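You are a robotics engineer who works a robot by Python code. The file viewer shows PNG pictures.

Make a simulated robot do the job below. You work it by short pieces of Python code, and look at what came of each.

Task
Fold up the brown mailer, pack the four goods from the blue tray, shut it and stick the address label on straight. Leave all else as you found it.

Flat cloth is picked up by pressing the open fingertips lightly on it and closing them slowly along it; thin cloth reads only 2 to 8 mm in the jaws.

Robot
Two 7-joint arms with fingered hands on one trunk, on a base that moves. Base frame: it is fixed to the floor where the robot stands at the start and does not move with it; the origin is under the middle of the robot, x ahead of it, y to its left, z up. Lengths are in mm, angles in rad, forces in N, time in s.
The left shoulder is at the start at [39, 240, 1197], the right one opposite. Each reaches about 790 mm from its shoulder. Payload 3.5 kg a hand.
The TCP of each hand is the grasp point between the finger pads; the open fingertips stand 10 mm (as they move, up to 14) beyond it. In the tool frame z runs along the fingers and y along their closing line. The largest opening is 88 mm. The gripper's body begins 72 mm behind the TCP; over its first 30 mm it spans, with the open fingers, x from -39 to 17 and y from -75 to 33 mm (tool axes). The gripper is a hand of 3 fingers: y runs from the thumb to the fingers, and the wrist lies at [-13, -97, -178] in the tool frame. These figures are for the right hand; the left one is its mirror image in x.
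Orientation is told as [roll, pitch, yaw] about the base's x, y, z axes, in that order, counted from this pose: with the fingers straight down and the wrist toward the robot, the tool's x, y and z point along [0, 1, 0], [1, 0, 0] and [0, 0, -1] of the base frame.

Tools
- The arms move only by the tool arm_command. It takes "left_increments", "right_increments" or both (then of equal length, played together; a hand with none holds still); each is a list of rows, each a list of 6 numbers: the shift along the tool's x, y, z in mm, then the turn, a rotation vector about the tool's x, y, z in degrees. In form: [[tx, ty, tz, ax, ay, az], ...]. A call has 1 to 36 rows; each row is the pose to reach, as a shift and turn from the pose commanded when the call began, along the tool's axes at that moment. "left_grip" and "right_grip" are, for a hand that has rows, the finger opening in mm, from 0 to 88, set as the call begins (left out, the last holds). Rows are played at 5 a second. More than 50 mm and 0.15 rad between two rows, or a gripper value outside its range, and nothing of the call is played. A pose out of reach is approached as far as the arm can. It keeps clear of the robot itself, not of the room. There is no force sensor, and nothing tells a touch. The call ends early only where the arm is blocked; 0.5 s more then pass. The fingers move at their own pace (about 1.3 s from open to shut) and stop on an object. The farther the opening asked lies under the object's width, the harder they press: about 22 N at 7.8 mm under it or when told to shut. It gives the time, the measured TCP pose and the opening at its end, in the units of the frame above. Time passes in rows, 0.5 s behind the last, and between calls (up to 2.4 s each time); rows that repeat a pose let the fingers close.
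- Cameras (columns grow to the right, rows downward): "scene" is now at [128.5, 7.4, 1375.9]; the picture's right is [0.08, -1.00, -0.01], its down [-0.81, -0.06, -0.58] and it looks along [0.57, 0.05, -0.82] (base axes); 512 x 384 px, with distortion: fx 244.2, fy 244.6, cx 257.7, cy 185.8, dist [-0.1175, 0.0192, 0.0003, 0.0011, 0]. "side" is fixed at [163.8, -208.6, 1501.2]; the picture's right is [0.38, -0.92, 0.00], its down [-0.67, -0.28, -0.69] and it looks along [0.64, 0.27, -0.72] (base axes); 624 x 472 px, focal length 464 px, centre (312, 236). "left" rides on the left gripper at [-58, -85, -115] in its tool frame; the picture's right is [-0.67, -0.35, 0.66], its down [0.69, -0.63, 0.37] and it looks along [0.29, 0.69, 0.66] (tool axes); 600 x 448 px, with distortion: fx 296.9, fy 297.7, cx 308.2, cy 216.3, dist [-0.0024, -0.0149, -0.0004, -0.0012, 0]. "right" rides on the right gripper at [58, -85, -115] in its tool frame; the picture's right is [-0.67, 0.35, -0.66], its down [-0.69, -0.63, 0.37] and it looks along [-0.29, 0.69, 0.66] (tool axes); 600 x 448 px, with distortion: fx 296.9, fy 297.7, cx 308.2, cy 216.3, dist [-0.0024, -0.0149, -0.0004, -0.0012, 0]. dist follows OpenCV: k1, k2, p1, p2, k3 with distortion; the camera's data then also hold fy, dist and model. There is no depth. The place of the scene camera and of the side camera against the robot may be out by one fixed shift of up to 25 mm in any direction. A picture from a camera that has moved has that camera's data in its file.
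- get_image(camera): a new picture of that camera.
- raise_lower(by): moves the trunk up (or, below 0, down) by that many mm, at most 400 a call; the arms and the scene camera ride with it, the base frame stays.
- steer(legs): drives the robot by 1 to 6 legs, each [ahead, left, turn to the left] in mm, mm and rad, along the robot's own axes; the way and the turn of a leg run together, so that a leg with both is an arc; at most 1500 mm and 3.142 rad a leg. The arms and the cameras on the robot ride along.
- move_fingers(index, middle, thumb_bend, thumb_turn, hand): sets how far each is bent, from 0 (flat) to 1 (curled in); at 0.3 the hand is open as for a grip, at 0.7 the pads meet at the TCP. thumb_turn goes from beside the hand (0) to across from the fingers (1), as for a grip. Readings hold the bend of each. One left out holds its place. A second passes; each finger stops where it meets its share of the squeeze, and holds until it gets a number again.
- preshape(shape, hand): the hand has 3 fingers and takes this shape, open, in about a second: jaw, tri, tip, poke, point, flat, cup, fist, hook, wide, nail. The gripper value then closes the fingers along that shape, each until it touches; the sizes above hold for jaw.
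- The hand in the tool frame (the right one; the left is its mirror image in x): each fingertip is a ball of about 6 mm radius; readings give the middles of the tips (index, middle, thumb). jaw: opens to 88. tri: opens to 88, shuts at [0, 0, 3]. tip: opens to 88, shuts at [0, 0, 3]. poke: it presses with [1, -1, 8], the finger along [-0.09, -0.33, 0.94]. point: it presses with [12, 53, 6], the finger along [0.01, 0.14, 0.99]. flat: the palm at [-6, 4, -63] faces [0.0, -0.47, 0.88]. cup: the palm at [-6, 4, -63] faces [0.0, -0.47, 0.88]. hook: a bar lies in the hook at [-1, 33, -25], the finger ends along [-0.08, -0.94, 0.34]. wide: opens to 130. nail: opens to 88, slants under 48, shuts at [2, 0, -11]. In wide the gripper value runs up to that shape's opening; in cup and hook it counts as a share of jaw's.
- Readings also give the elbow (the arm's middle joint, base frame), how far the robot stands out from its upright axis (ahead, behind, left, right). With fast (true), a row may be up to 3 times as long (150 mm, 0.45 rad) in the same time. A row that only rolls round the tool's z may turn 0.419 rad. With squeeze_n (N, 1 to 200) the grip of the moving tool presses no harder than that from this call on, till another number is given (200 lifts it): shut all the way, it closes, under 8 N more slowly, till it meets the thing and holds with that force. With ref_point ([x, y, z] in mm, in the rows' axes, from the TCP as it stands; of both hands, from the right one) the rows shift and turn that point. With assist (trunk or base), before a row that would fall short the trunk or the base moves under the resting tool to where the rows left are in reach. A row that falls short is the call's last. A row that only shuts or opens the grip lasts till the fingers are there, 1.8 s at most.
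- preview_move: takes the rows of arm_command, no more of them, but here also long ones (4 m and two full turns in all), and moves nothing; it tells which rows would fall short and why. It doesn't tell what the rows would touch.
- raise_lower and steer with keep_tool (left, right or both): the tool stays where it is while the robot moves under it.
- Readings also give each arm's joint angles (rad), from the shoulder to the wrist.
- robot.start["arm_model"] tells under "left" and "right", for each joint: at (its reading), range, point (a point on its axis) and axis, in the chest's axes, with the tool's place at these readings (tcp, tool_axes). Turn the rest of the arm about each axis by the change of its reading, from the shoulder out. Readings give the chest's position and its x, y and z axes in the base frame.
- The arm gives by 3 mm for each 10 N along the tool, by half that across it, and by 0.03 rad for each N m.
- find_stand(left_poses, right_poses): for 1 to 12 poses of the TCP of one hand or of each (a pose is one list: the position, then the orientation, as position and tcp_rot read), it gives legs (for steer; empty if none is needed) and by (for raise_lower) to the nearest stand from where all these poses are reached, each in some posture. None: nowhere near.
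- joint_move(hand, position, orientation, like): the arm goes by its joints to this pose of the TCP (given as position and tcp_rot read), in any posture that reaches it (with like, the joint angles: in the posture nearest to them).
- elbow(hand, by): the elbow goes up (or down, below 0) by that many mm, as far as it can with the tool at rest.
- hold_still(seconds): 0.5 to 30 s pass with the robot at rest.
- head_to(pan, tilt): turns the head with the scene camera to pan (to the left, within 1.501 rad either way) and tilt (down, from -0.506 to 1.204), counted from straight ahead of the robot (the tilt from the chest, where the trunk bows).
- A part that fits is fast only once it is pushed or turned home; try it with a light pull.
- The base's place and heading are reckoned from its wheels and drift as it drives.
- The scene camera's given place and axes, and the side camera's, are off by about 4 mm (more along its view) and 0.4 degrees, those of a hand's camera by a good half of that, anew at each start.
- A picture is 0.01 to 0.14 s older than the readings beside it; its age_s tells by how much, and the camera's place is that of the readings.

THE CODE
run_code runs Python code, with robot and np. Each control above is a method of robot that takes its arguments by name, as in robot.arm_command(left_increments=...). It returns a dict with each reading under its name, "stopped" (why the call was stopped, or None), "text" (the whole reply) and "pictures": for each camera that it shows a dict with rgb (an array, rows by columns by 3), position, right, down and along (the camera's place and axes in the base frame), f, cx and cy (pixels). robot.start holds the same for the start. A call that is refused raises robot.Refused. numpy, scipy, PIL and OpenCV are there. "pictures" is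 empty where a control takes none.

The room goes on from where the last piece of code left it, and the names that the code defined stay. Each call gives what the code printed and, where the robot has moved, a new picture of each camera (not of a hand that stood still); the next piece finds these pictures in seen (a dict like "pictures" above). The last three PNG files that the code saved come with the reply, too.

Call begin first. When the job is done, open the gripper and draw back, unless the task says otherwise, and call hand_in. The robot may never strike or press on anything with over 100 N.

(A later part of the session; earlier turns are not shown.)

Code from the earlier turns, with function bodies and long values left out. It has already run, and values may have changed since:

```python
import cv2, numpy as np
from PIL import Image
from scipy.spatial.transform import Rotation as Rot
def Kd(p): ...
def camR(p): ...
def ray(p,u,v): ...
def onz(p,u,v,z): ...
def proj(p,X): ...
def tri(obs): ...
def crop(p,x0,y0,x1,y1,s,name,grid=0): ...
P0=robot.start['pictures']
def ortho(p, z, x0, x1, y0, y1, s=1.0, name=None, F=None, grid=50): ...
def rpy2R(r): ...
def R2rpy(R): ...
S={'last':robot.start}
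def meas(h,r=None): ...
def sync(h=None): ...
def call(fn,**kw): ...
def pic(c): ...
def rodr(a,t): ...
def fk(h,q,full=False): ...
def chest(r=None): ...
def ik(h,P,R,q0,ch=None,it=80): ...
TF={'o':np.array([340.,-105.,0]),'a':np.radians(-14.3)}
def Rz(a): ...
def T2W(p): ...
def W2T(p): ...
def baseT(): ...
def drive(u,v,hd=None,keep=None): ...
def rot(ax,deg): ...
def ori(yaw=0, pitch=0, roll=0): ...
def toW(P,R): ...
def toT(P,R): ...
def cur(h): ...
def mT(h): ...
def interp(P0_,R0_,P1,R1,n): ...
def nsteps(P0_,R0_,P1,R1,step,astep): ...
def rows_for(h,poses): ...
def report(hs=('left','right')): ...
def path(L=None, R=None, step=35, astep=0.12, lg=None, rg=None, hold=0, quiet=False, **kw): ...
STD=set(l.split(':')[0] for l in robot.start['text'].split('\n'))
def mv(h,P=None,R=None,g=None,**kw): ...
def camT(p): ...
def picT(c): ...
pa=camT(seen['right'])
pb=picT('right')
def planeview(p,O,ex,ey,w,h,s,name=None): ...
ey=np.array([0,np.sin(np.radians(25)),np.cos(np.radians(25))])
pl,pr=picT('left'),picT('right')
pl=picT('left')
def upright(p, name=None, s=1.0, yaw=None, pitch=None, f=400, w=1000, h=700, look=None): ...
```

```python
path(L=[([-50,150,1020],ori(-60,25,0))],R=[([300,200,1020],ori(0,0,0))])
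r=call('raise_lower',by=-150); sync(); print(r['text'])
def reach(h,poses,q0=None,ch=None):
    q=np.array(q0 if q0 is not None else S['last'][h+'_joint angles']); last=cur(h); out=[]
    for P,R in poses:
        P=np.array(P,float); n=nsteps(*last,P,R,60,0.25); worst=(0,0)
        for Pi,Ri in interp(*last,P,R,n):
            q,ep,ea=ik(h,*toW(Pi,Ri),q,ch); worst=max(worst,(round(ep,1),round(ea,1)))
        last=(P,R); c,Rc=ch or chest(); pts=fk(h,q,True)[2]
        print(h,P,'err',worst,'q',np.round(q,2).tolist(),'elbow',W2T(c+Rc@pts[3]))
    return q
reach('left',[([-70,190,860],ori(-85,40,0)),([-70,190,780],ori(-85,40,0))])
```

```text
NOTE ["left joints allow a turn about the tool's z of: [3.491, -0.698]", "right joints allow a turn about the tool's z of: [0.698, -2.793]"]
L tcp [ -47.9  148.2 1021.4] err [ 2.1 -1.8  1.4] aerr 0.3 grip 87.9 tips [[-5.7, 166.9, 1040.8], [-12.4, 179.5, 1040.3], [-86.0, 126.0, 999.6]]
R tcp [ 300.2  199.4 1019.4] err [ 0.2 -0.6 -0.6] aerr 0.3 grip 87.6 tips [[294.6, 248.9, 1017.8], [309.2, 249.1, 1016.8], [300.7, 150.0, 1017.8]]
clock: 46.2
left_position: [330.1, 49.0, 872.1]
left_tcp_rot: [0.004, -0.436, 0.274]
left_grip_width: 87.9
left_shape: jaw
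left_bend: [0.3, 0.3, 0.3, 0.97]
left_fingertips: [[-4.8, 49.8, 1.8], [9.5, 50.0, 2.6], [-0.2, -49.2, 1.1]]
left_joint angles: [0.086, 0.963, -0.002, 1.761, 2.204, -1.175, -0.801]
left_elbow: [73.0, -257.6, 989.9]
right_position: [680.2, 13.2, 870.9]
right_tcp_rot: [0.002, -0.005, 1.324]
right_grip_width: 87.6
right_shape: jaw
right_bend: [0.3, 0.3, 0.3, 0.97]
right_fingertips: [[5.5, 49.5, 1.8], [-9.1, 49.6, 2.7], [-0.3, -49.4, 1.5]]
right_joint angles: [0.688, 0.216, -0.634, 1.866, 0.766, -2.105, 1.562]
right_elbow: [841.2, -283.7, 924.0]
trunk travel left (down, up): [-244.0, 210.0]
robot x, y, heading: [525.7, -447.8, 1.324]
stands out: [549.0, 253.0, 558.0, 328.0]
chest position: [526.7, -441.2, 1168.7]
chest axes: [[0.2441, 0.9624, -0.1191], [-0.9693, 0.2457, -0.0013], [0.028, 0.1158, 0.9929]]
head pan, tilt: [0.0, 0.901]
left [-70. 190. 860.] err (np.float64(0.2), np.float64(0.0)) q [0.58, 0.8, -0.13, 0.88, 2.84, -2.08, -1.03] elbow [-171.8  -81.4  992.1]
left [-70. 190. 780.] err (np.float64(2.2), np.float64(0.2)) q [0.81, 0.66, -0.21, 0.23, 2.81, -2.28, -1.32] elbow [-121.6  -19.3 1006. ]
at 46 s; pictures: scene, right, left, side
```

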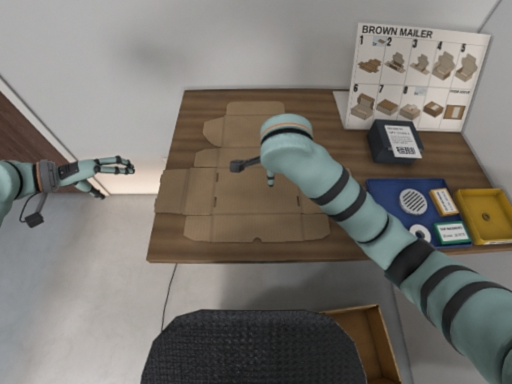

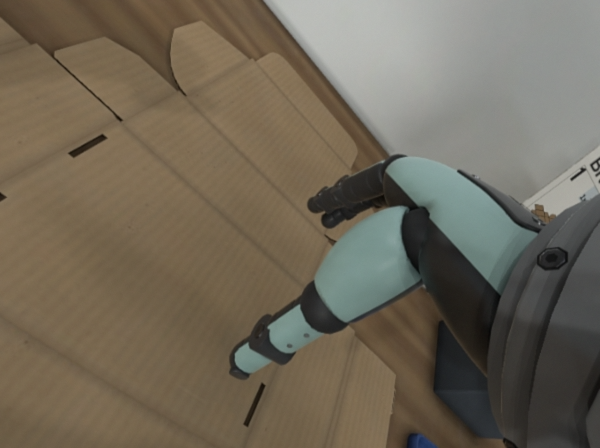

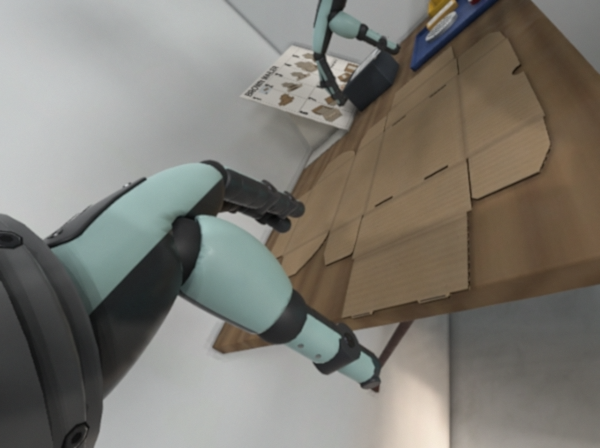

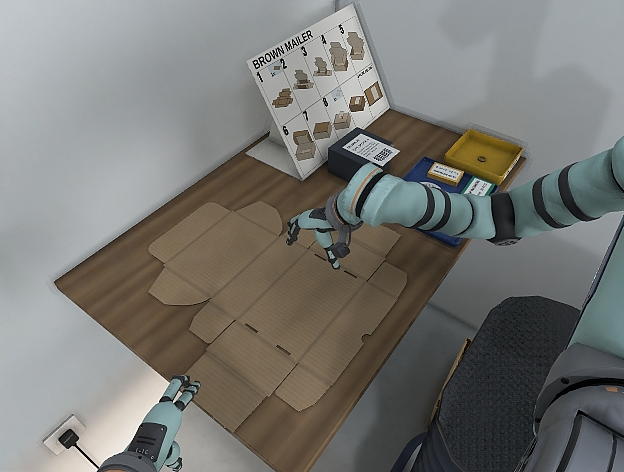

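```python
def shape(h,s):
    r=call('preshape',shape=s,hand=h); return r
def tips(h):
    P,R=mT(h); return P+np.array(S['last'][h+'_fingertips'])@R.T
path(L=[([60,220,930],ori(-70,45,0))],R=[([170,200,890],ori(0,0,0))])
ims=[]
def sideview(label):
    pl=picT('left'); P,R=mT('right')
    o=planeview(pl,P+R@np.array([0,-130,40.]),R[:,1],-R[:,2],250,220,1.6)
    o=np.ascontiguousarray(o)
    for y in range(-100,101,50):
        for z in range(-150,41,50): cv2.drawMarker(o,(int((y+130)*1.6),int((z+180)*1.6)),(255,0,0),cv2.MARKER_CROSS,5,1)
    cv2.putText(o,label,(5,15),0,.5,(255,0,0),1)
    print(label,S['last']['right_fingertips'],S['last']['right_bend'],S['last']['right_grip_width']); ims.append(o)
sideview('jaw')
mv('right',g=0,hold=2,quiet=True); sideview('jaw0')
for s in ['poke','point','flat','hook','wide']:
    shape('right',s); sideview(s)
shape('right','nail'); mv('right',g=45,hold=2,quiet=True); sideview('nail45')
mv('right',g=0,hold=2,quiet=True); sideview('nail0')
Image.fromarray(np.vstack([np.hstack(ims[i:i+3]) for i in (0,3,6)])).save('a.png')
```

```text
NOTE ["left joints allow a turn about the tool's z of: [3.491, -0.698]", "right joints allow a turn about the tool's z of: [0.524, -2.443]"]
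L tcp [ 60.9 219.5 931.5] err [ 0.9 -0.5  1.5] aerr 0.5 grip 87.9 tips [[96.7, 227.2, 965.6], [92.6, 240.9, 965.1], [29.0, 208.0, 895.8]]
R tcp [169.8 200.2 889.8] err [-0.2  0.2 -0.2] aerr 0.1 grip 87.6 tips [[164.3, 249.7, 888.0], [178.9, 249.8, 887.1], [170.1, 150.8, 888.3]]
jaw [[5.5, 49.5, 1.8], [-9.1, 49.6, 2.7], [-0.3, -49.4, 1.5]] [0.3, 0.3, 0.3, 0.97] 87.6
NOTE ["right joints allow a turn about the tool's z of: [0.524, -2.443]"]
jaw0 [[4.9, -1.3, 2.0], [-10.8, -0.2, 2.6], [-1.9, 1.8, 0.1]] [0.72, 0.72, 0.74, 1.0] 0.1
poke [[2.2, 3.9, 4.6], [-6.9, -2.6, -37.3], [10.0, 1.7, -32.2]] [0.69, 0.91, 1.0, 0.92] 0.1
point [[11.4, 55.8, -1.0], [-7.3, -5.5, -46.2], [16.2, 28.6, -22.6]] [0.27, 0.98, 0.97, 0.61] 0.1
flat [[9.7, 79.3, -18.6], [-9.0, 82.3, -9.8], [34.8, 47.5, -39.6]] [0.02, 0.06, 0.33, 0.12] 80.6
hook [[6.6, 29.8, -12.0], [-9.8, 34.3, -5.8], [41.1, 41.8, -36.3]] [0.55, 0.49, 0.75, 0.11] 39.9
wide [[5.5, 67.8, -10.7], [-9.1, 66.2, -8.6], [7.3, -64.7, -8.3]] [0.15, 0.19, 0.05, 0.79] 108.3
NOTE ["right joints allow a turn about the tool's z of: [0.524, -2.443]"]
nail45 [[1.3, 28.4, -11.2], [-6.9, -2.4, -38.9], [0.8, -29.0, -11.2]] [0.57, 0.93, 0.38, 1.0] 44.8
NOTE ["right joints allow a turn about the tool's z of: [0.524, -2.443]"]
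nail0 [[3.9, 1.6, -11.2], [-7.8, -2.8, -42.1], [1.7, -5.8, -12.3]] [0.77, 0.95, 0.54, 1.0] 0.2
at 64 s; pictures: scene, right, left, side, a.png
```

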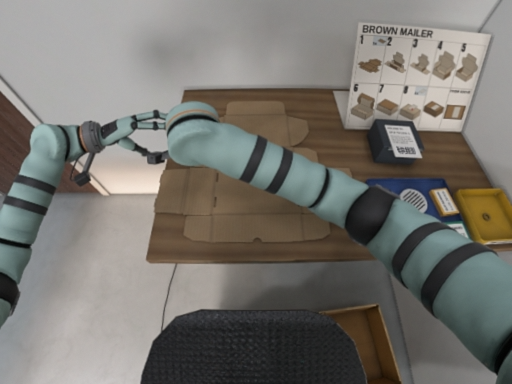

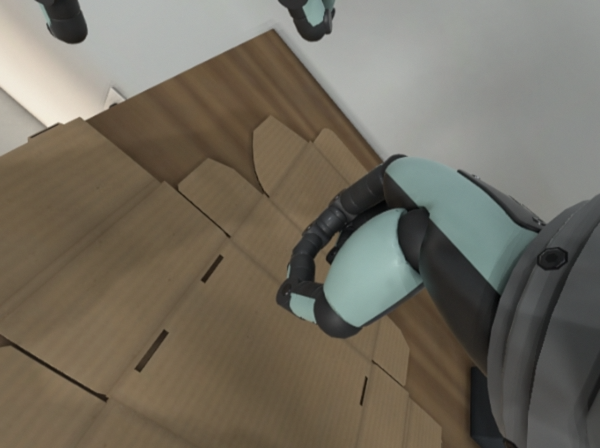

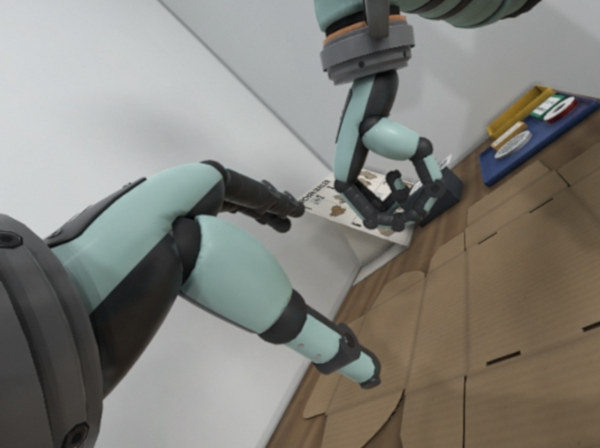

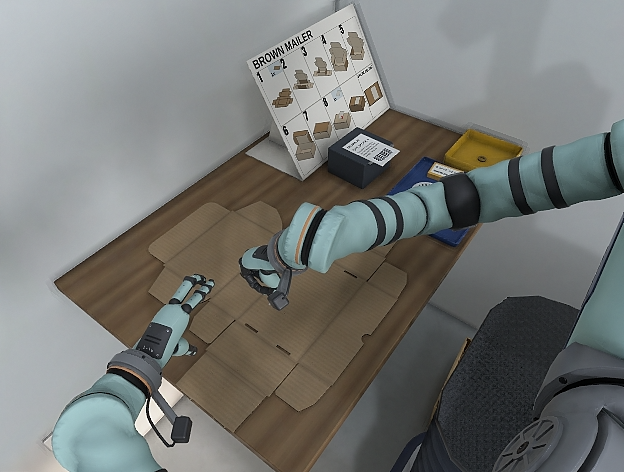

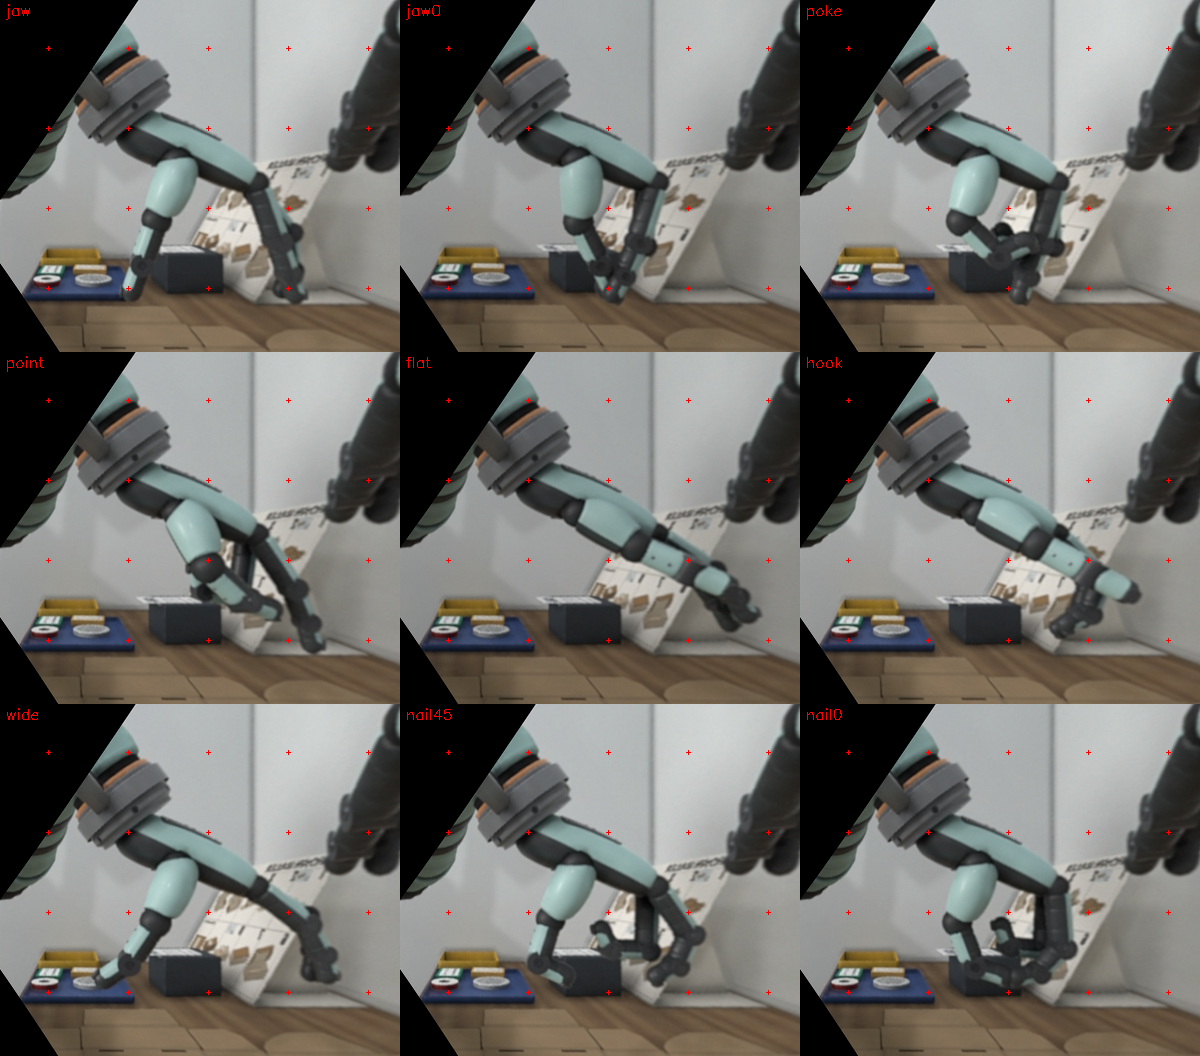

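```python
import re
_old_path=path
STD|={"left joints allow a turn about the tool's z of","right joints allow a turn about the tool's z of"}
path(L=[([40,150,900],ori(-45,20,0))],R=[([290,200,860],ori(20,0,0))])
shape('right','poke'); call('hold_still',seconds=1)
print(S['last']['right_fingertips'])
mv('right',[290,200,785],ori(20,0,0))
for z in np.arange(776,760,-1.5):
    mv('right',[290,200,z],quiet=True)
    P,R=mT('right'); t=tips('right')[0]
    print(z,P,t,S['last']['right_fingertips'][0])
    if t[2]-(z-8)>4.0: break
```

```text
L tcp [ 40.1 150.8 900. ] err [0.1 0.8 0. ] aerr 0.3 grip 87.9 tips [[77.1, 180.8, 915.4], [67.4, 191.2, 914.7], [7.7, 118.3, 882.1]]
R tcp [291.  200.9 859. ] err [ 1.   0.9 -1. ] aerr 0.4 grip 0.2 tips [[288.0, 200.4, 869.7], [298.1, 201.3, 909.0], [291.4, 194.9, 871.3]]
[[1.8, -0.1, 2.2], [-8.1, -3.6, -38.5], [4.4, -3.1, -34.4]]
R tcp [288.1 201.6 783.7] err [-1.9  1.6 -1.3] aerr 0.3 grip 0.2 tips [[286.5, 200.9, 781.5], [297.1, 201.0, 822.2], [285.1, 197.2, 818.1]]
776.0 [289.9 201.3 775. ] [288.2 200.6 772.8] [1.8, -0.1, 2.2]
at 70 s; pictures: scene, right, left, side
```

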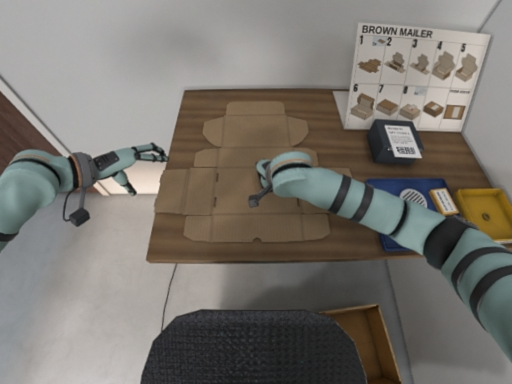

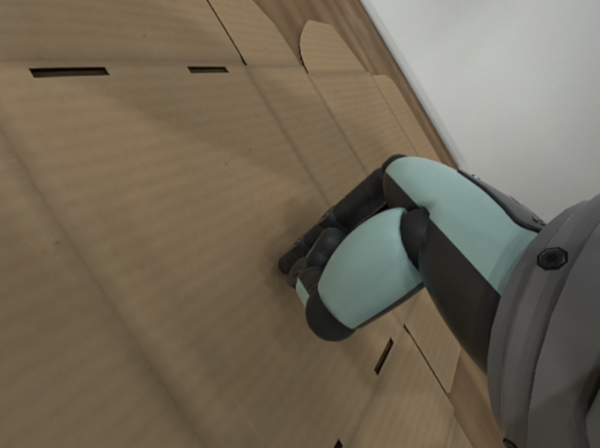

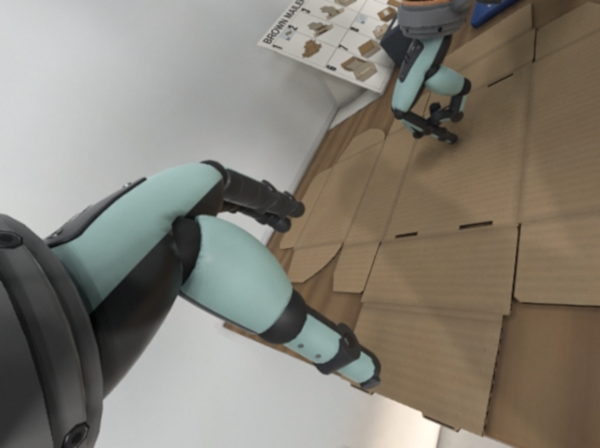

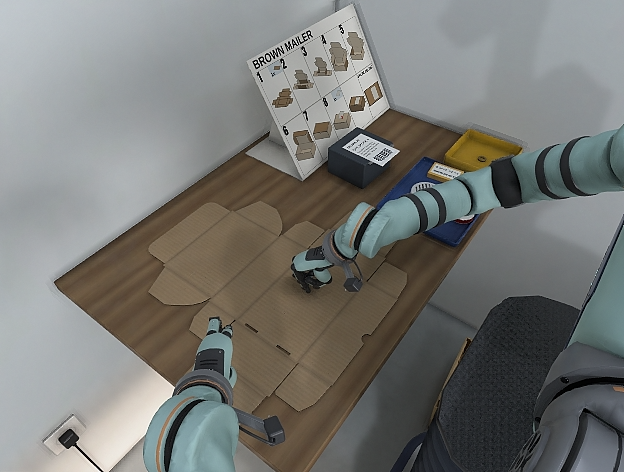

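```python
for z in np.arange(774,755,-1.5):
    mv('right',[290,200,z],quiet=True)
    P,R=mT('right'); t=tips('right')[0]
    print(z,P,t,S['last']['right_fingertips'][0])
    if t[2]-(z-3.2)>3.5: break
```

```text
774.0 [289.3 200.7 772.2] [287.6 200.  770. ] [1.8, -0.1, 2.2]
772.5 [289.7 201.5 772.2] [288.  200.8 770. ] [1.8, -0.1, 2.2]
771.0 [289.3 201.6 771.9] [287.7 201.  770.2] [1.7, 0.0, 1.7]
769.5 [288.9 201.  772.3] [287.3 199.8 770.5] [1.9, -0.6, 1.8]
at 72 s; pictures: scene, side
```

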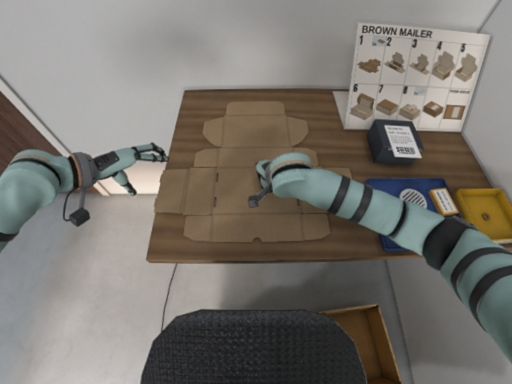

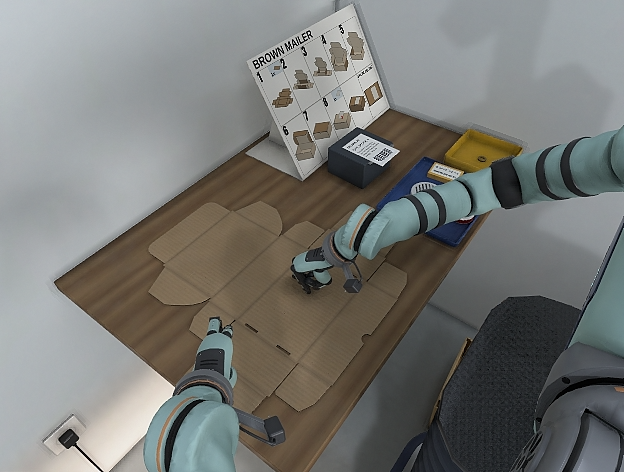

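```python
mv('right',[290,200,850],quiet=True)
CAL=[]
def snap(h):
    p=picT(h); p['tool']=mT(h); p['h']=h; return p
mv('left',[-20,120,930],ori(-30,10,0),quiet=True)
for P,R in [([330,150,900],ori(0,-15,0)),([420,120,860],ori(10,0,0)),([400,180,840],ori(50,10,0)),([380,190,830],ori(0,-30,0)),([290,170,820],ori(0,-25,0)),([300,150,930],ori(-25,-25,0)),([430,130,830],ori(0,-10,0))]:
    if mv('right',P,R,quiet=True,hold=1): CAL.append(snap('right'))
mv('right',[540,100,930],ori(20,10,0),quiet=True)
shape('left','poke')
for P,R in [([200,150,900],ori(0,-15,0)),([110,120,860],ori(-10,0,0)),([130,180,840],ori(-50,10,0)),([150,190,830],ori(0,-30,0)),([240,170,820],ori(0,-25,0)),([230,150,930],ori(25,-25,0)),([100,130,830],ori(0,-10,0))]:
    if mv('left',P,R,quiet=True,hold=1): CAL.append(snap('left'))
SL=np.array([[160,161,763],[159,237,763],[374,165,763],[373,241,763.]])
ims=[]
for p in CAL:
    im=p['rgb'].copy()
    for u in proj(p,SL):
        if np.isfinite(u).all() and abs(u).max()<2000: cv2.circle(im,(int(u[0]),int(u[1])),3,(255,0,0),1)
    ims.append(cv2.resize(im,(400,299)))
while len(ims)%4: ims.append(ims[0]*0)
Image.fromarray(np.vstack([np.hstack(ims[i:i+4]) for i in range(0,len(ims),4)])).save('a.png')
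```

```text
at 101 s; pictures: scene, right, left, side, a.png
```

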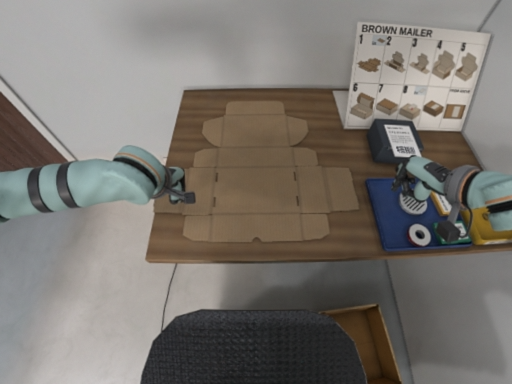

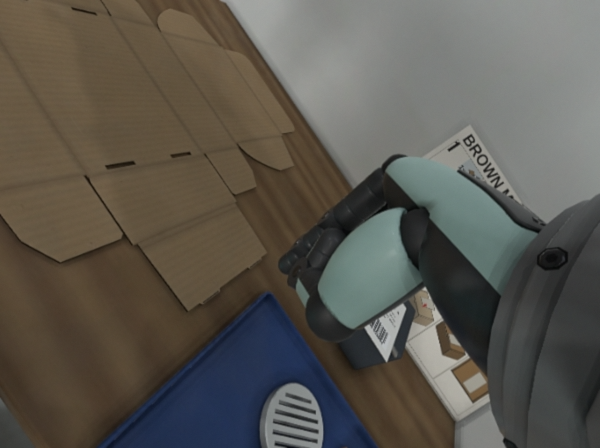

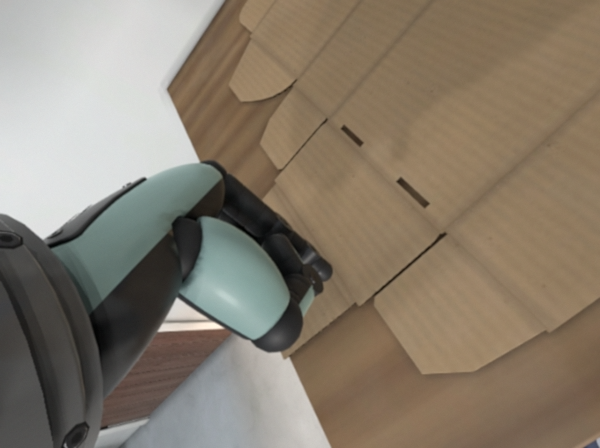

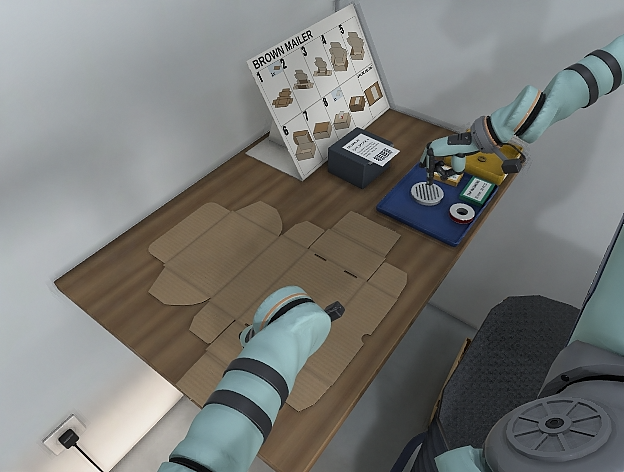

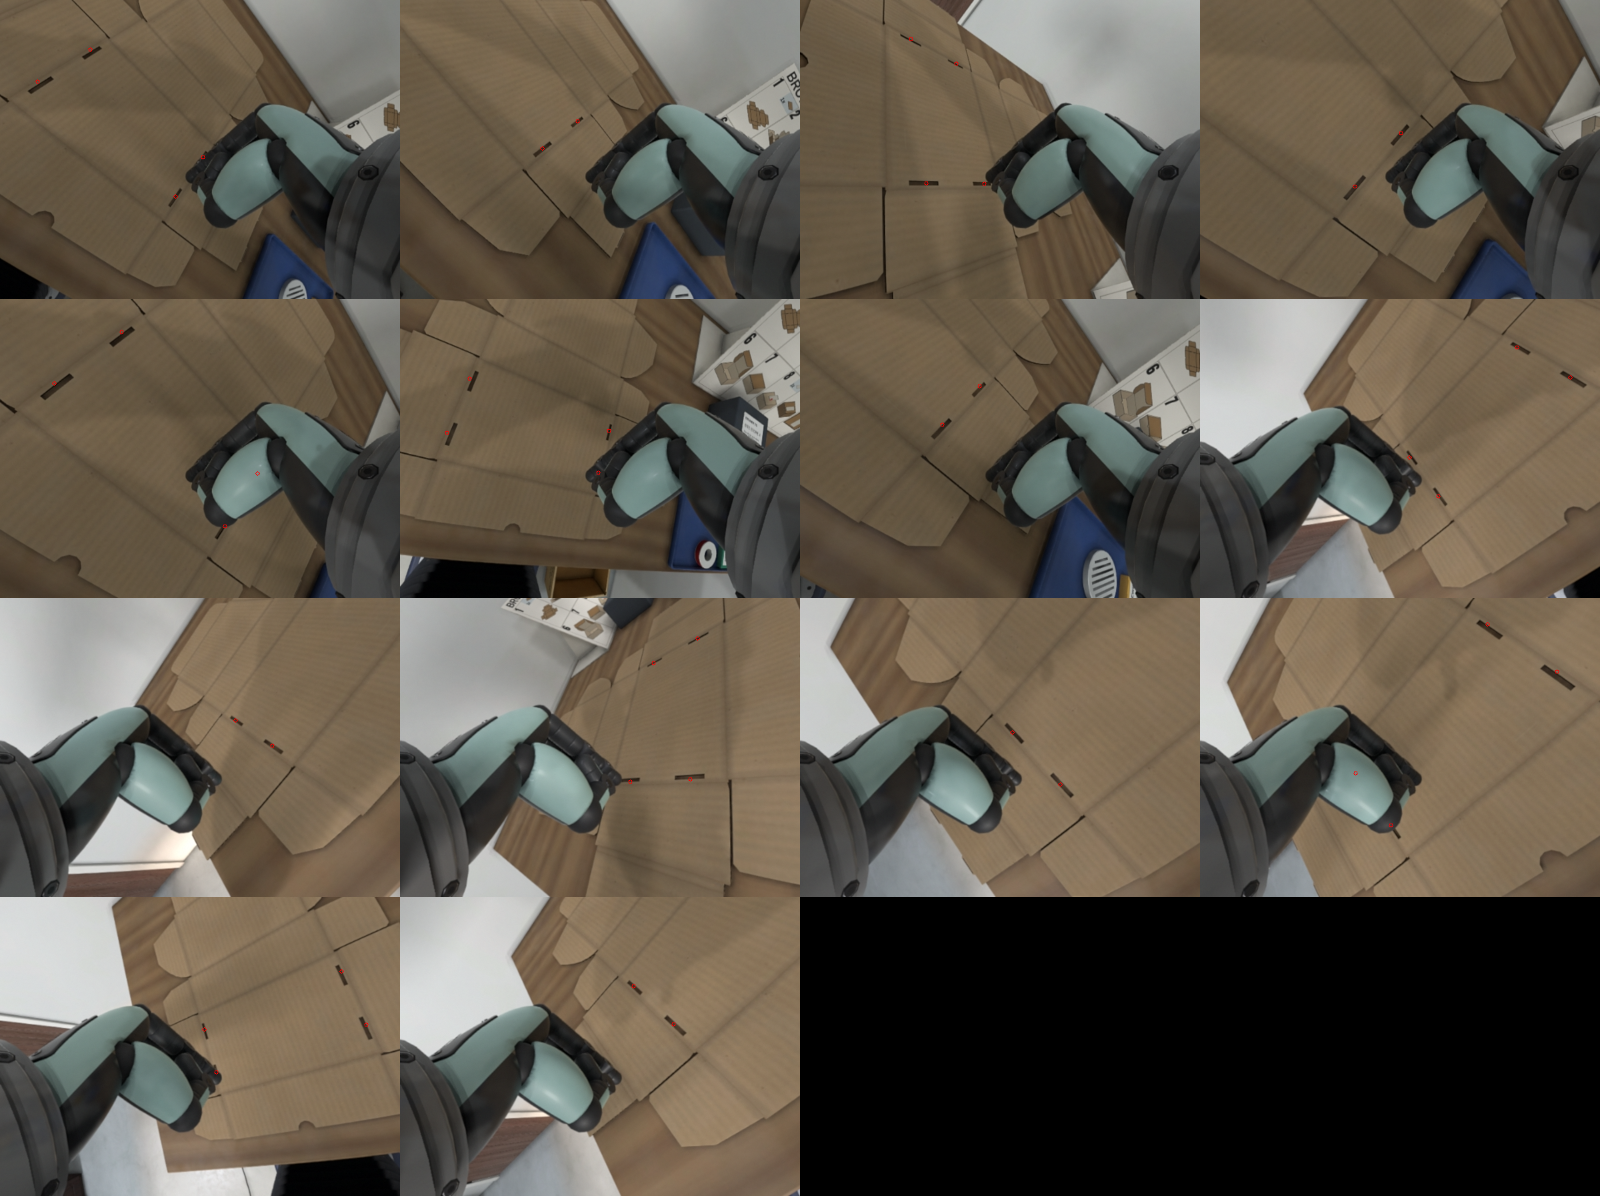

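```python
from scipy.optimize import least_squares
def slot_px(p,X):
    u=proj(p,X)[0]
    if not np.isfinite(u).all() or not(8<u[0]<592 and 8<u[1]<440): return None
    g=cv2.cvtColor(p['rgb'],cv2.COLOR_RGB2GRAY).astype(np.float32)
    bg=cv2.medianBlur(g.astype(np.uint8),31).astype(np.float32)
    m=(g<0.68*bg).astype(np.uint8); n,lab,st,ce=cv2.connectedComponentsWithStats(m)
    L=np.linalg.norm(np.diff(proj(p,[X-[0,15,0],X+[0,15,0]]),axis=0))
    best=None
    for i in range(1,n):
        d=np.linalg.norm(ce[i]-u); ext=np.hypot(st[i,2],st[i,3])
        if d<12 and 0.9*L<ext<1.1*L+9 and (best is None or d<best[0]): best=(d,ce[i])
    return None if best is None else best[1]
OBS=[]
for k,p in enumerate(CAL):
    for j in range(4):
        u=slot_px(p,SL[j])
        if u is not None: OBS.append((k,j,u))
print(len(OBS),[(k,j) for k,j,u in OBS])
def corr(p,x):
    q=dict(p); R=camR(p); q['position']=p['position']+R@x[:3]; R2=R@Rot.from_rotvec(np.radians(x[3:])).as_matrix()
    q['right'],q['down'],q['along']=R2.T; return q
def res(x):
    X=x[:12].reshape(4,3); out=[]
    for k,j,u in OBS:
        p=CAL[k]; e=x[12:18] if p['h']=='left' else x[18:24]
        out+=list((proj(corr(p,e),X[j])[0]-u)/1.0)
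    out+=list(x[12:15]/2.5)+list(x[15:18]/0.25)+list(x[18:21]/2.5)+list(x[21:24]/0.25)
    out+=list((X[:,2]-X[:,2].mean())/0.3)
    return np.array(out)
sol=least_squares(res,np.r_[SL.ravel(),np.zeros(12)],loss='soft_l1')
print(sol.x[:12].reshape(4,3)); print(np.round(sol.x[12:18],2).tolist(),np.round(sol.x[18:],2).tolist()); print(res(sol.x)[:2*len(OBS)])
```

```text
36 [(0, 0), (0, 1), (0, 2), (1, 2), (1, 3), (2, 0), (2, 1), (2, 2), (3, 2), (3, 3), (4, 0), (4, 1), (5, 0), (5, 1), (5, 3), (6, 2), (6, 3), (7, 0), (7, 1), (7, 2), (7, 3), (8, 0), (8, 1), (9, 0), (9, 1), (9, 2), (9, 3), (10, 0), (10, 1), (11, 2), (11, 3), (12, 1), (12, 2), (12, 3), (13, 0), (13, 1)]
[[162.9 158.3 762.5]
 [161.9 234.2 762.5]
 [376.3 161.1 762.5]
 [375.2 236.7 762.5]]
[1.62, -2.41, -3.95, -0.32, 0.03, 0.07] [1.38, 2.43, -3.49, -0.01, -0.16, 0.13]
[-1.   0.1  0.1 -0.6  0.3  0.3 -0.8  1.2 -0.4  0.9 -0.3 -0.4  0.1  0.  -0.  -0.2 -0.7  0.3 -0.7  0.4  0.9  0.5  0.8  0.1  0.1  0.3  0.  -0.2  0.  -0.2  0.7
 -1.8  0.6 -1.6 -1.1  0.1 -0.8  0.6 -3.7  1.7 -2.9  1.8  0.  -0.4 -0.1 -0.6  0.3  0.2  3.1  0.3  0.3  0.4  1.  -0.1 -0.4 -0.2  0.1  1.   0.3 -1.9  0.  -1.8
  1.  -0.1  0.6 -0.   0.5  0.  -0.3 -0.2 -0.1 -0.2]
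at 101 s; pictures: none, as the robot has not moved
```

```python
ECAM={'left':sol.x[12:18].copy(),'right':sol.x[18:24].copy()}
X=sol.x[:12].reshape(4,3); c=X.mean(0); d=(X[2]+X[3]-X[0]-X[1]); ang=np.arctan2(d[1],d[0]); print(c,np.degrees(ang))
CALc=[corr(p,ECAM[p['h']]) for p in CAL]
F=(c[:2],ang)
def mosaic(ps,z,x0,x1,y0,y1,s,F=None):
    os_=np.array([ortho(p,z,x0,x1,y0,y1,s,None,F,0).astype(np.float32) for p in ps])
    return os_
o=ortho(CALc[12],762.5,-290,290,-200,380,2.2,'a.png',F,grid=20)
o=ortho(CALc[5],762.5,-290,290,-200,380,2.2,'b.png',F,grid=20)
```

```text
[269.1 197.6 762.5] 0.7125819982029691
at 101 s; pictures: a.png, b.png
```

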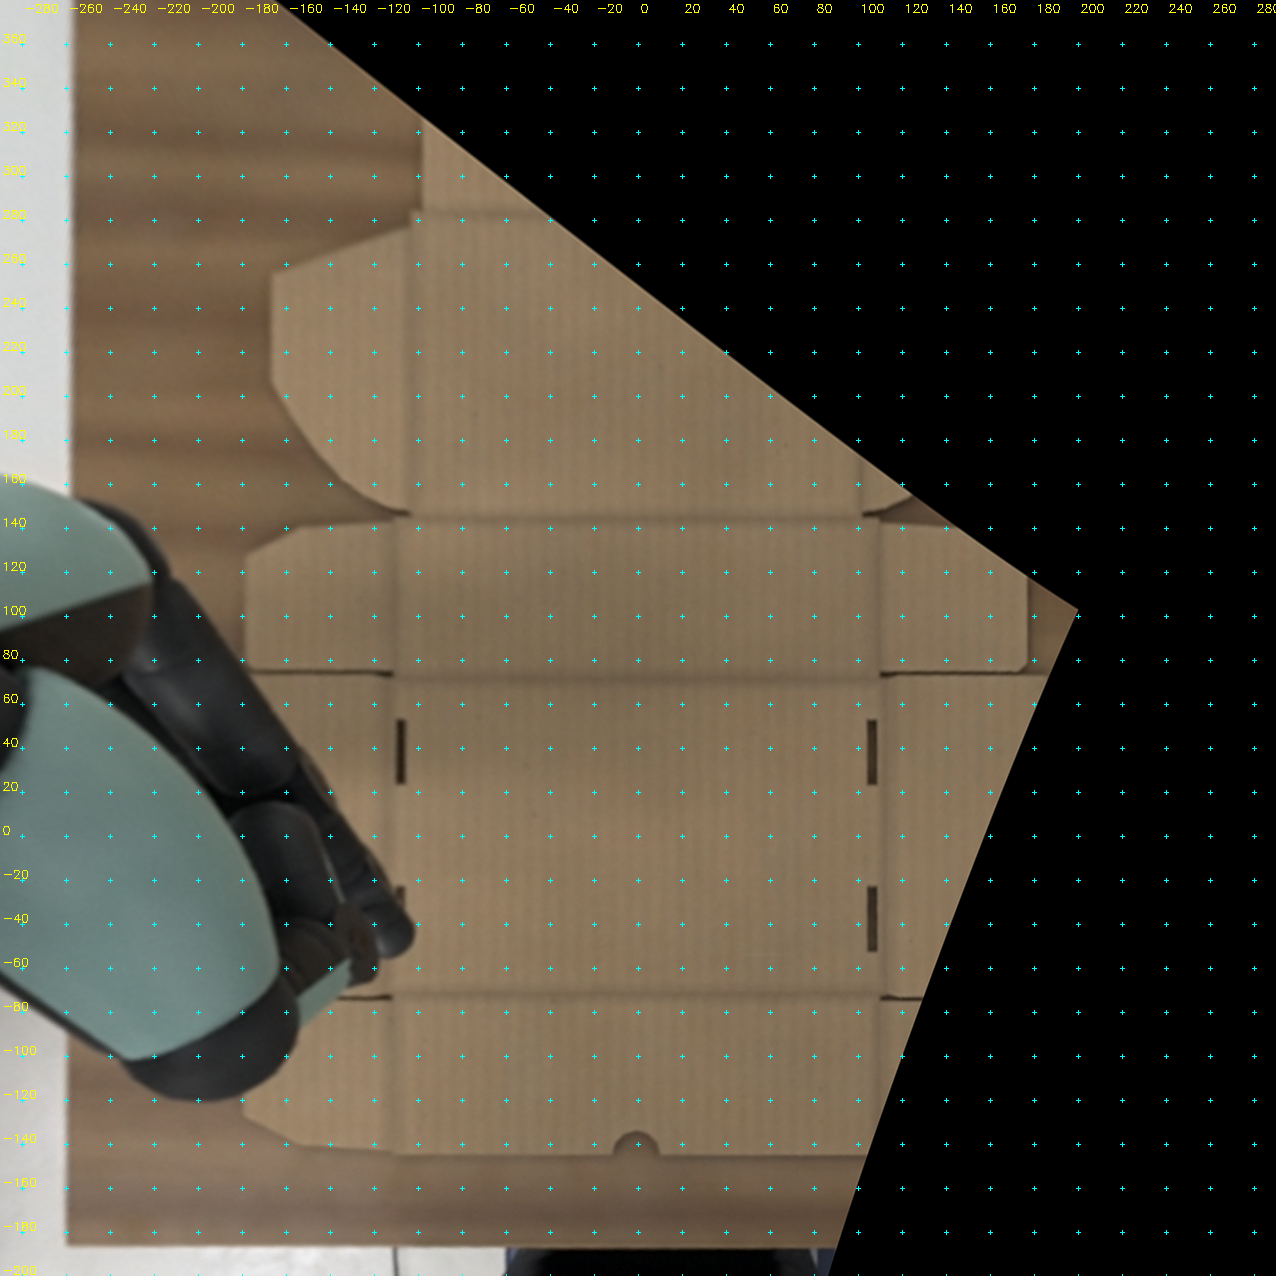

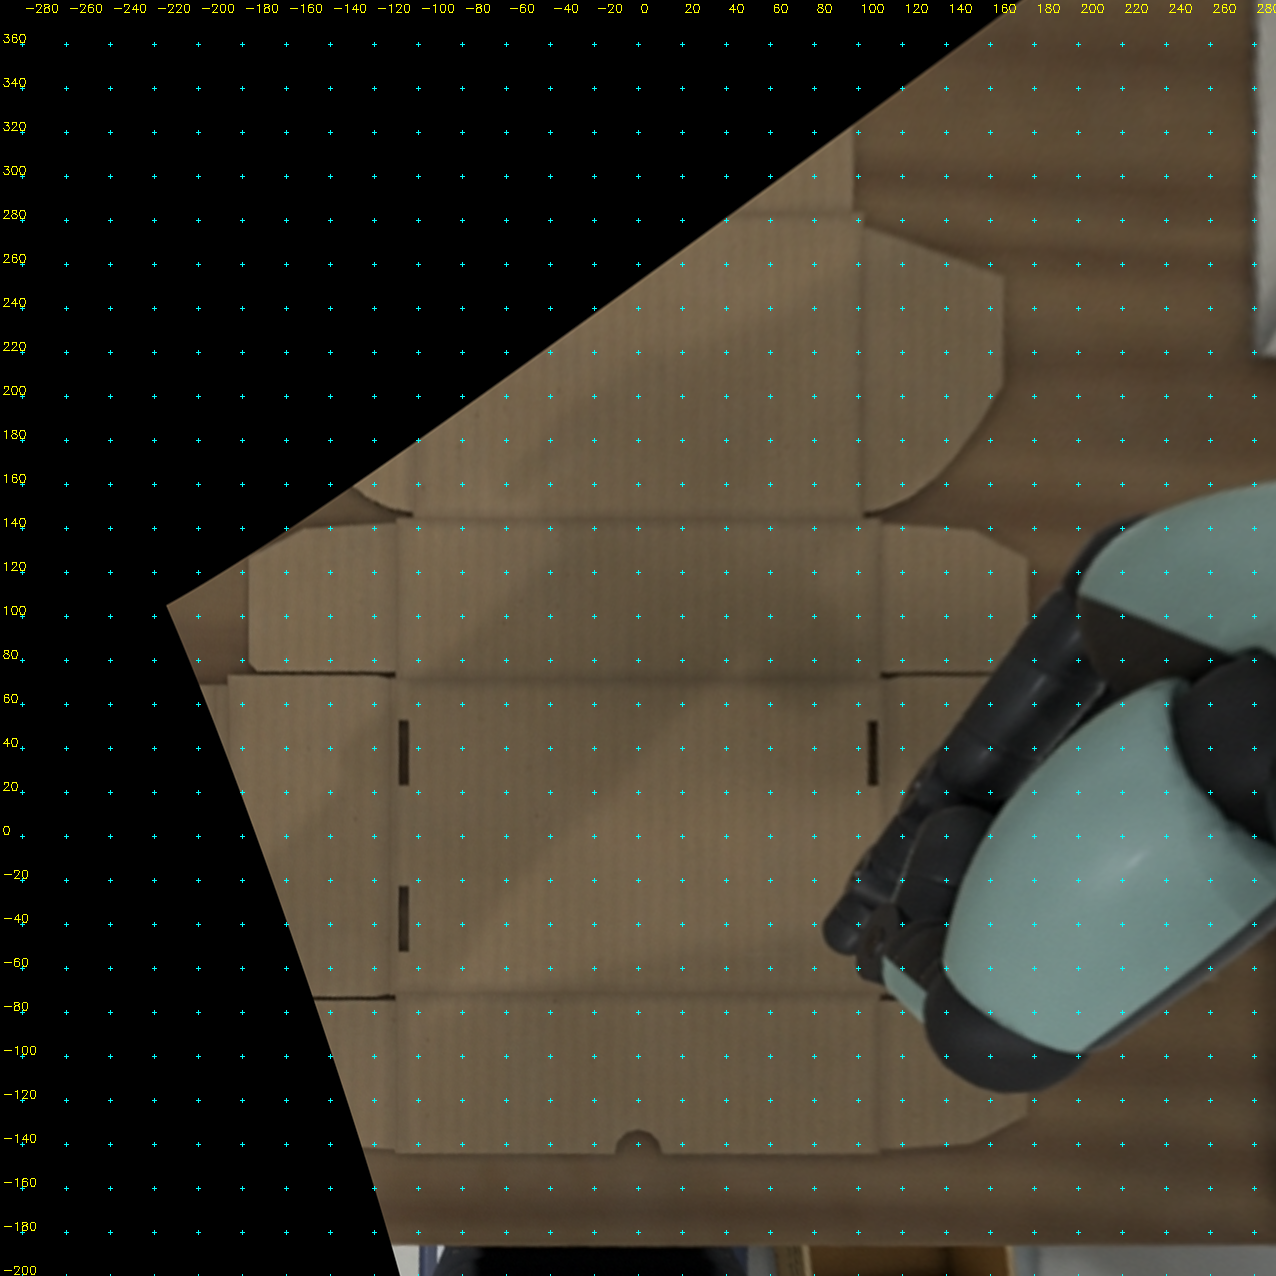

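```python
# side camera fit uses old frame ortho readings
oldTF=dict(o=np.array([340.,-105,0]),a=np.radians(-14.3))
cW=T2W([c[0],c[1],0]); TF['a']=TF['a']+ang; TF['o']=cW-Rz(TF['a'])@np.array([260,186.5,0])
ZT=761.0; ZC=762.5
pp=[((375,589),(-106.7,38)),((375,727),(-106.7,-38)),((769,589),(106.7,38)),((769,727),(106.7,-38)),((382,137),(-102.5,283.5)),((757,137),(102.5,283.5)),
((265,190),(-166,255)),((877,190),(166,255)),((572,906),(0,-134)),((227,526),(-186,73)),((227,793),(-186,-73)),((915,526),(186,73)),((915,793),(186,-73)),((898,893),(177.5,-127)),((898,426),(177.5,127)),((245,426),(-177.5,127))]
uv=np.array([proj(P0['side'],oldTF['o']+Rz(oldTF['a'])@np.array([a[0]/1.8-40,560-a[1]/1.8,758]))[0] for a,b in pp])
XT=np.array([[260+b[0],186.5+b[1],ZC] for a,b in pp])
ps=camT(P0['side'])
s2=least_squares(lambda x:np.r_[(proj(corr(ps,x),XT)-uv).ravel()/0.5,x[:3]/25,x[3:]/0.8],np.zeros(6))
print(s2.x,np.abs(s2.fun[:-6]).max()*.5)
SIDE=corr(ps,s2.x); print(SIDE['position'])
ECAM['scene']=np.zeros(6)
def fixcam(c,p):
    if c=='side':
        q=dict(SIDE); q['rgb']=p['rgb']; return q
    return corr(camT(p),ECAM[c])
def picT(c): return fixcam(c,pic(c))
def seenT(c): return fixcam(c,seen[c])
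# ---- wire model: name:(parent, hinge point, hinge axis, polygon in flat blank coordinates)
def mir(poly,sx,sy=1): return [(sx*x,sy*y) for x,y in poly]
ear=[(109.5,74.5),(174.5,74.5),(177.5,77.5),(177.5,127),(153,140),(109.5,143)]
dust=[(102.5,147),(112,148.5),(124,153.5),(136,162),(148,177),(158,192),(166,206),(166,255),(102.5,277)]
PAN={'floor':(None,None,None,[(-111.5,-71),(111.5,-71),(111.5,71),(-111.5,71)]),
'F':('floor',(0,-71),(-1,0),[(-109.5,-71),(109.5,-71),(109.5,-144.5),(10,-144.5),(7,-137),(0,-134),(-7,-137),(-10,-144.5),(-109.5,-144.5)]),
'B':('floor',(0,71),(1,0),[(-109.5,71),(109.5,71),(109.5,144.5),(-109.5,144.5)]),
'lid':('B',(0,144.5),(1,0),[(-102.5,144.5),(102.5,144.5),(102.5,283.5),(-102.5,283.5)]),
'tuck':('lid',(0,283.5),(1,0),[(-98,283.5),(98,283.5),(98,333),(93,345),(81,350),(-81,350),(-93,345),(-98,333)])}
for s,n in((-1,'L'),(1,'R')):
    PAN['eF'+n]=('F',(s*109.5,0),(0,-s),mir(ear,s,-1)); PAN['eB'+n]=('B',(s*109.5,0),(0,-s),mir(ear,s))
    PAN['d'+n]=('lid',(s*102.5,0),(0,-s),mir(dust,s))
    PAN['S'+n]=('floor',(s*111.5,0),(0,-s),mir([(111.5,-73),(186,-73),(186,73),(111.5,73)],s))
    PAN['T'+n]=('S'+n,(s*186,0),(0,-s),mir([(186,-68.5),(191,-68.5),(191,68.5),(186,68.5)],s))
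    PAN['I'+n]=('T'+n,(s*191,0),(0,-s),mir([(191,-68.5),(263,-66),(263,-50),(266,-50),(266,-26),(263,-26),(263,26),(266,26),(266,50),(263,50),(263,66),(191,68.5)],s))
BX=dict(x=260.,y=186.5,a=0.,**{k:0. for k in PAN if k!='floor'})
def panelT(n,B):
    if n=='floor': return rot('z',B['a']),np.array([B['x'],B['y'],ZC-0.8])
    par,hp,ax,_=PAN[n]; R,t=panelT(par,B); hp=np.array([*hp,0.]); Ri=rodr(np.array([*ax,0.]),np.radians(B[n]))
    return R@Ri, R@(hp-Ri@hp)+t
def ppt(n,x,y,off=0,B=None):
    R,t=panelT(n,B or BX); return R@np.array([x,y,off])+t
def polyT(n,B=None):
    R,t=panelT(n,B or BX); return np.array([[x,y,0] for x,y in PAN[n][3]])@R.T+t
def overlay(p,B=None,s=2,name=None,box=None,only=None,pts=None):
    im=cv2.resize(p['rgb'],None,fx=s,fy=s,interpolation=cv2.INTER_CUBIC)
    for n in (only if only is not None else PAN):
        Q=polyT(n,B); Q=np.vstack([Q,Q[:1]])
        D=np.vstack([np.linspace(Q[i],Q[i+1],max(2,int(np.linalg.norm(Q[i+1]-Q[i])/6))) for i in range(len(Q)-1)])
        Xc=(D-p['position'])@camR(p); ok=(Xc[:,2]>5)&((Xc[:,0]**2+Xc[:,1]**2)<3*Xc[:,2]**2)
        for u in proj(p,D)[ok]:
            cv2.circle(im,(int((u[0]+.5)*s),int((u[1]+.5)*s)),1,(0,255,255) if n[0] in 'eId' else (255,0,0),-1)
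    if pts is not None:
        for u in proj(p,pts):
            if np.isfinite(u).all() and abs(u).max()<3000: cv2.circle(im,(int((u[0]+.5)*s),int((u[1]+.5)*s)),4,(0,255,0),1)
    if box: im=im[int(box[1]*s):int(box[3]*s),int(box[0]*s):int(box[2]*s)]
    if name: Image.fromarray(im).save(name)
    return im
mv('left',[-20,100,930],ori(-30,10,0))
overlay(picT('side'),s=3,name='a.png',box=(120,170,440,450))
psc=picT('scene'); overlay(psc,s=5,name='b.png',box=(130,80,380,280));
```

```text
[ 1.2  3.5 15.2  0.  -0.7 -0.4] 0.4973005977790308
[-151.2 -146.1 1487.8]
L tcp [-19.7 100.5 929.9] err [ 0.3  0.5 -0.1] aerr 0.1 grip 0.1 tips [[-17.4, 100.7, 927.1], [-31.5, 95.6, 967.6], [-20.5, 89.9, 963.5]]
at 103 s; pictures: scene, left, side, a.png, b.png
```

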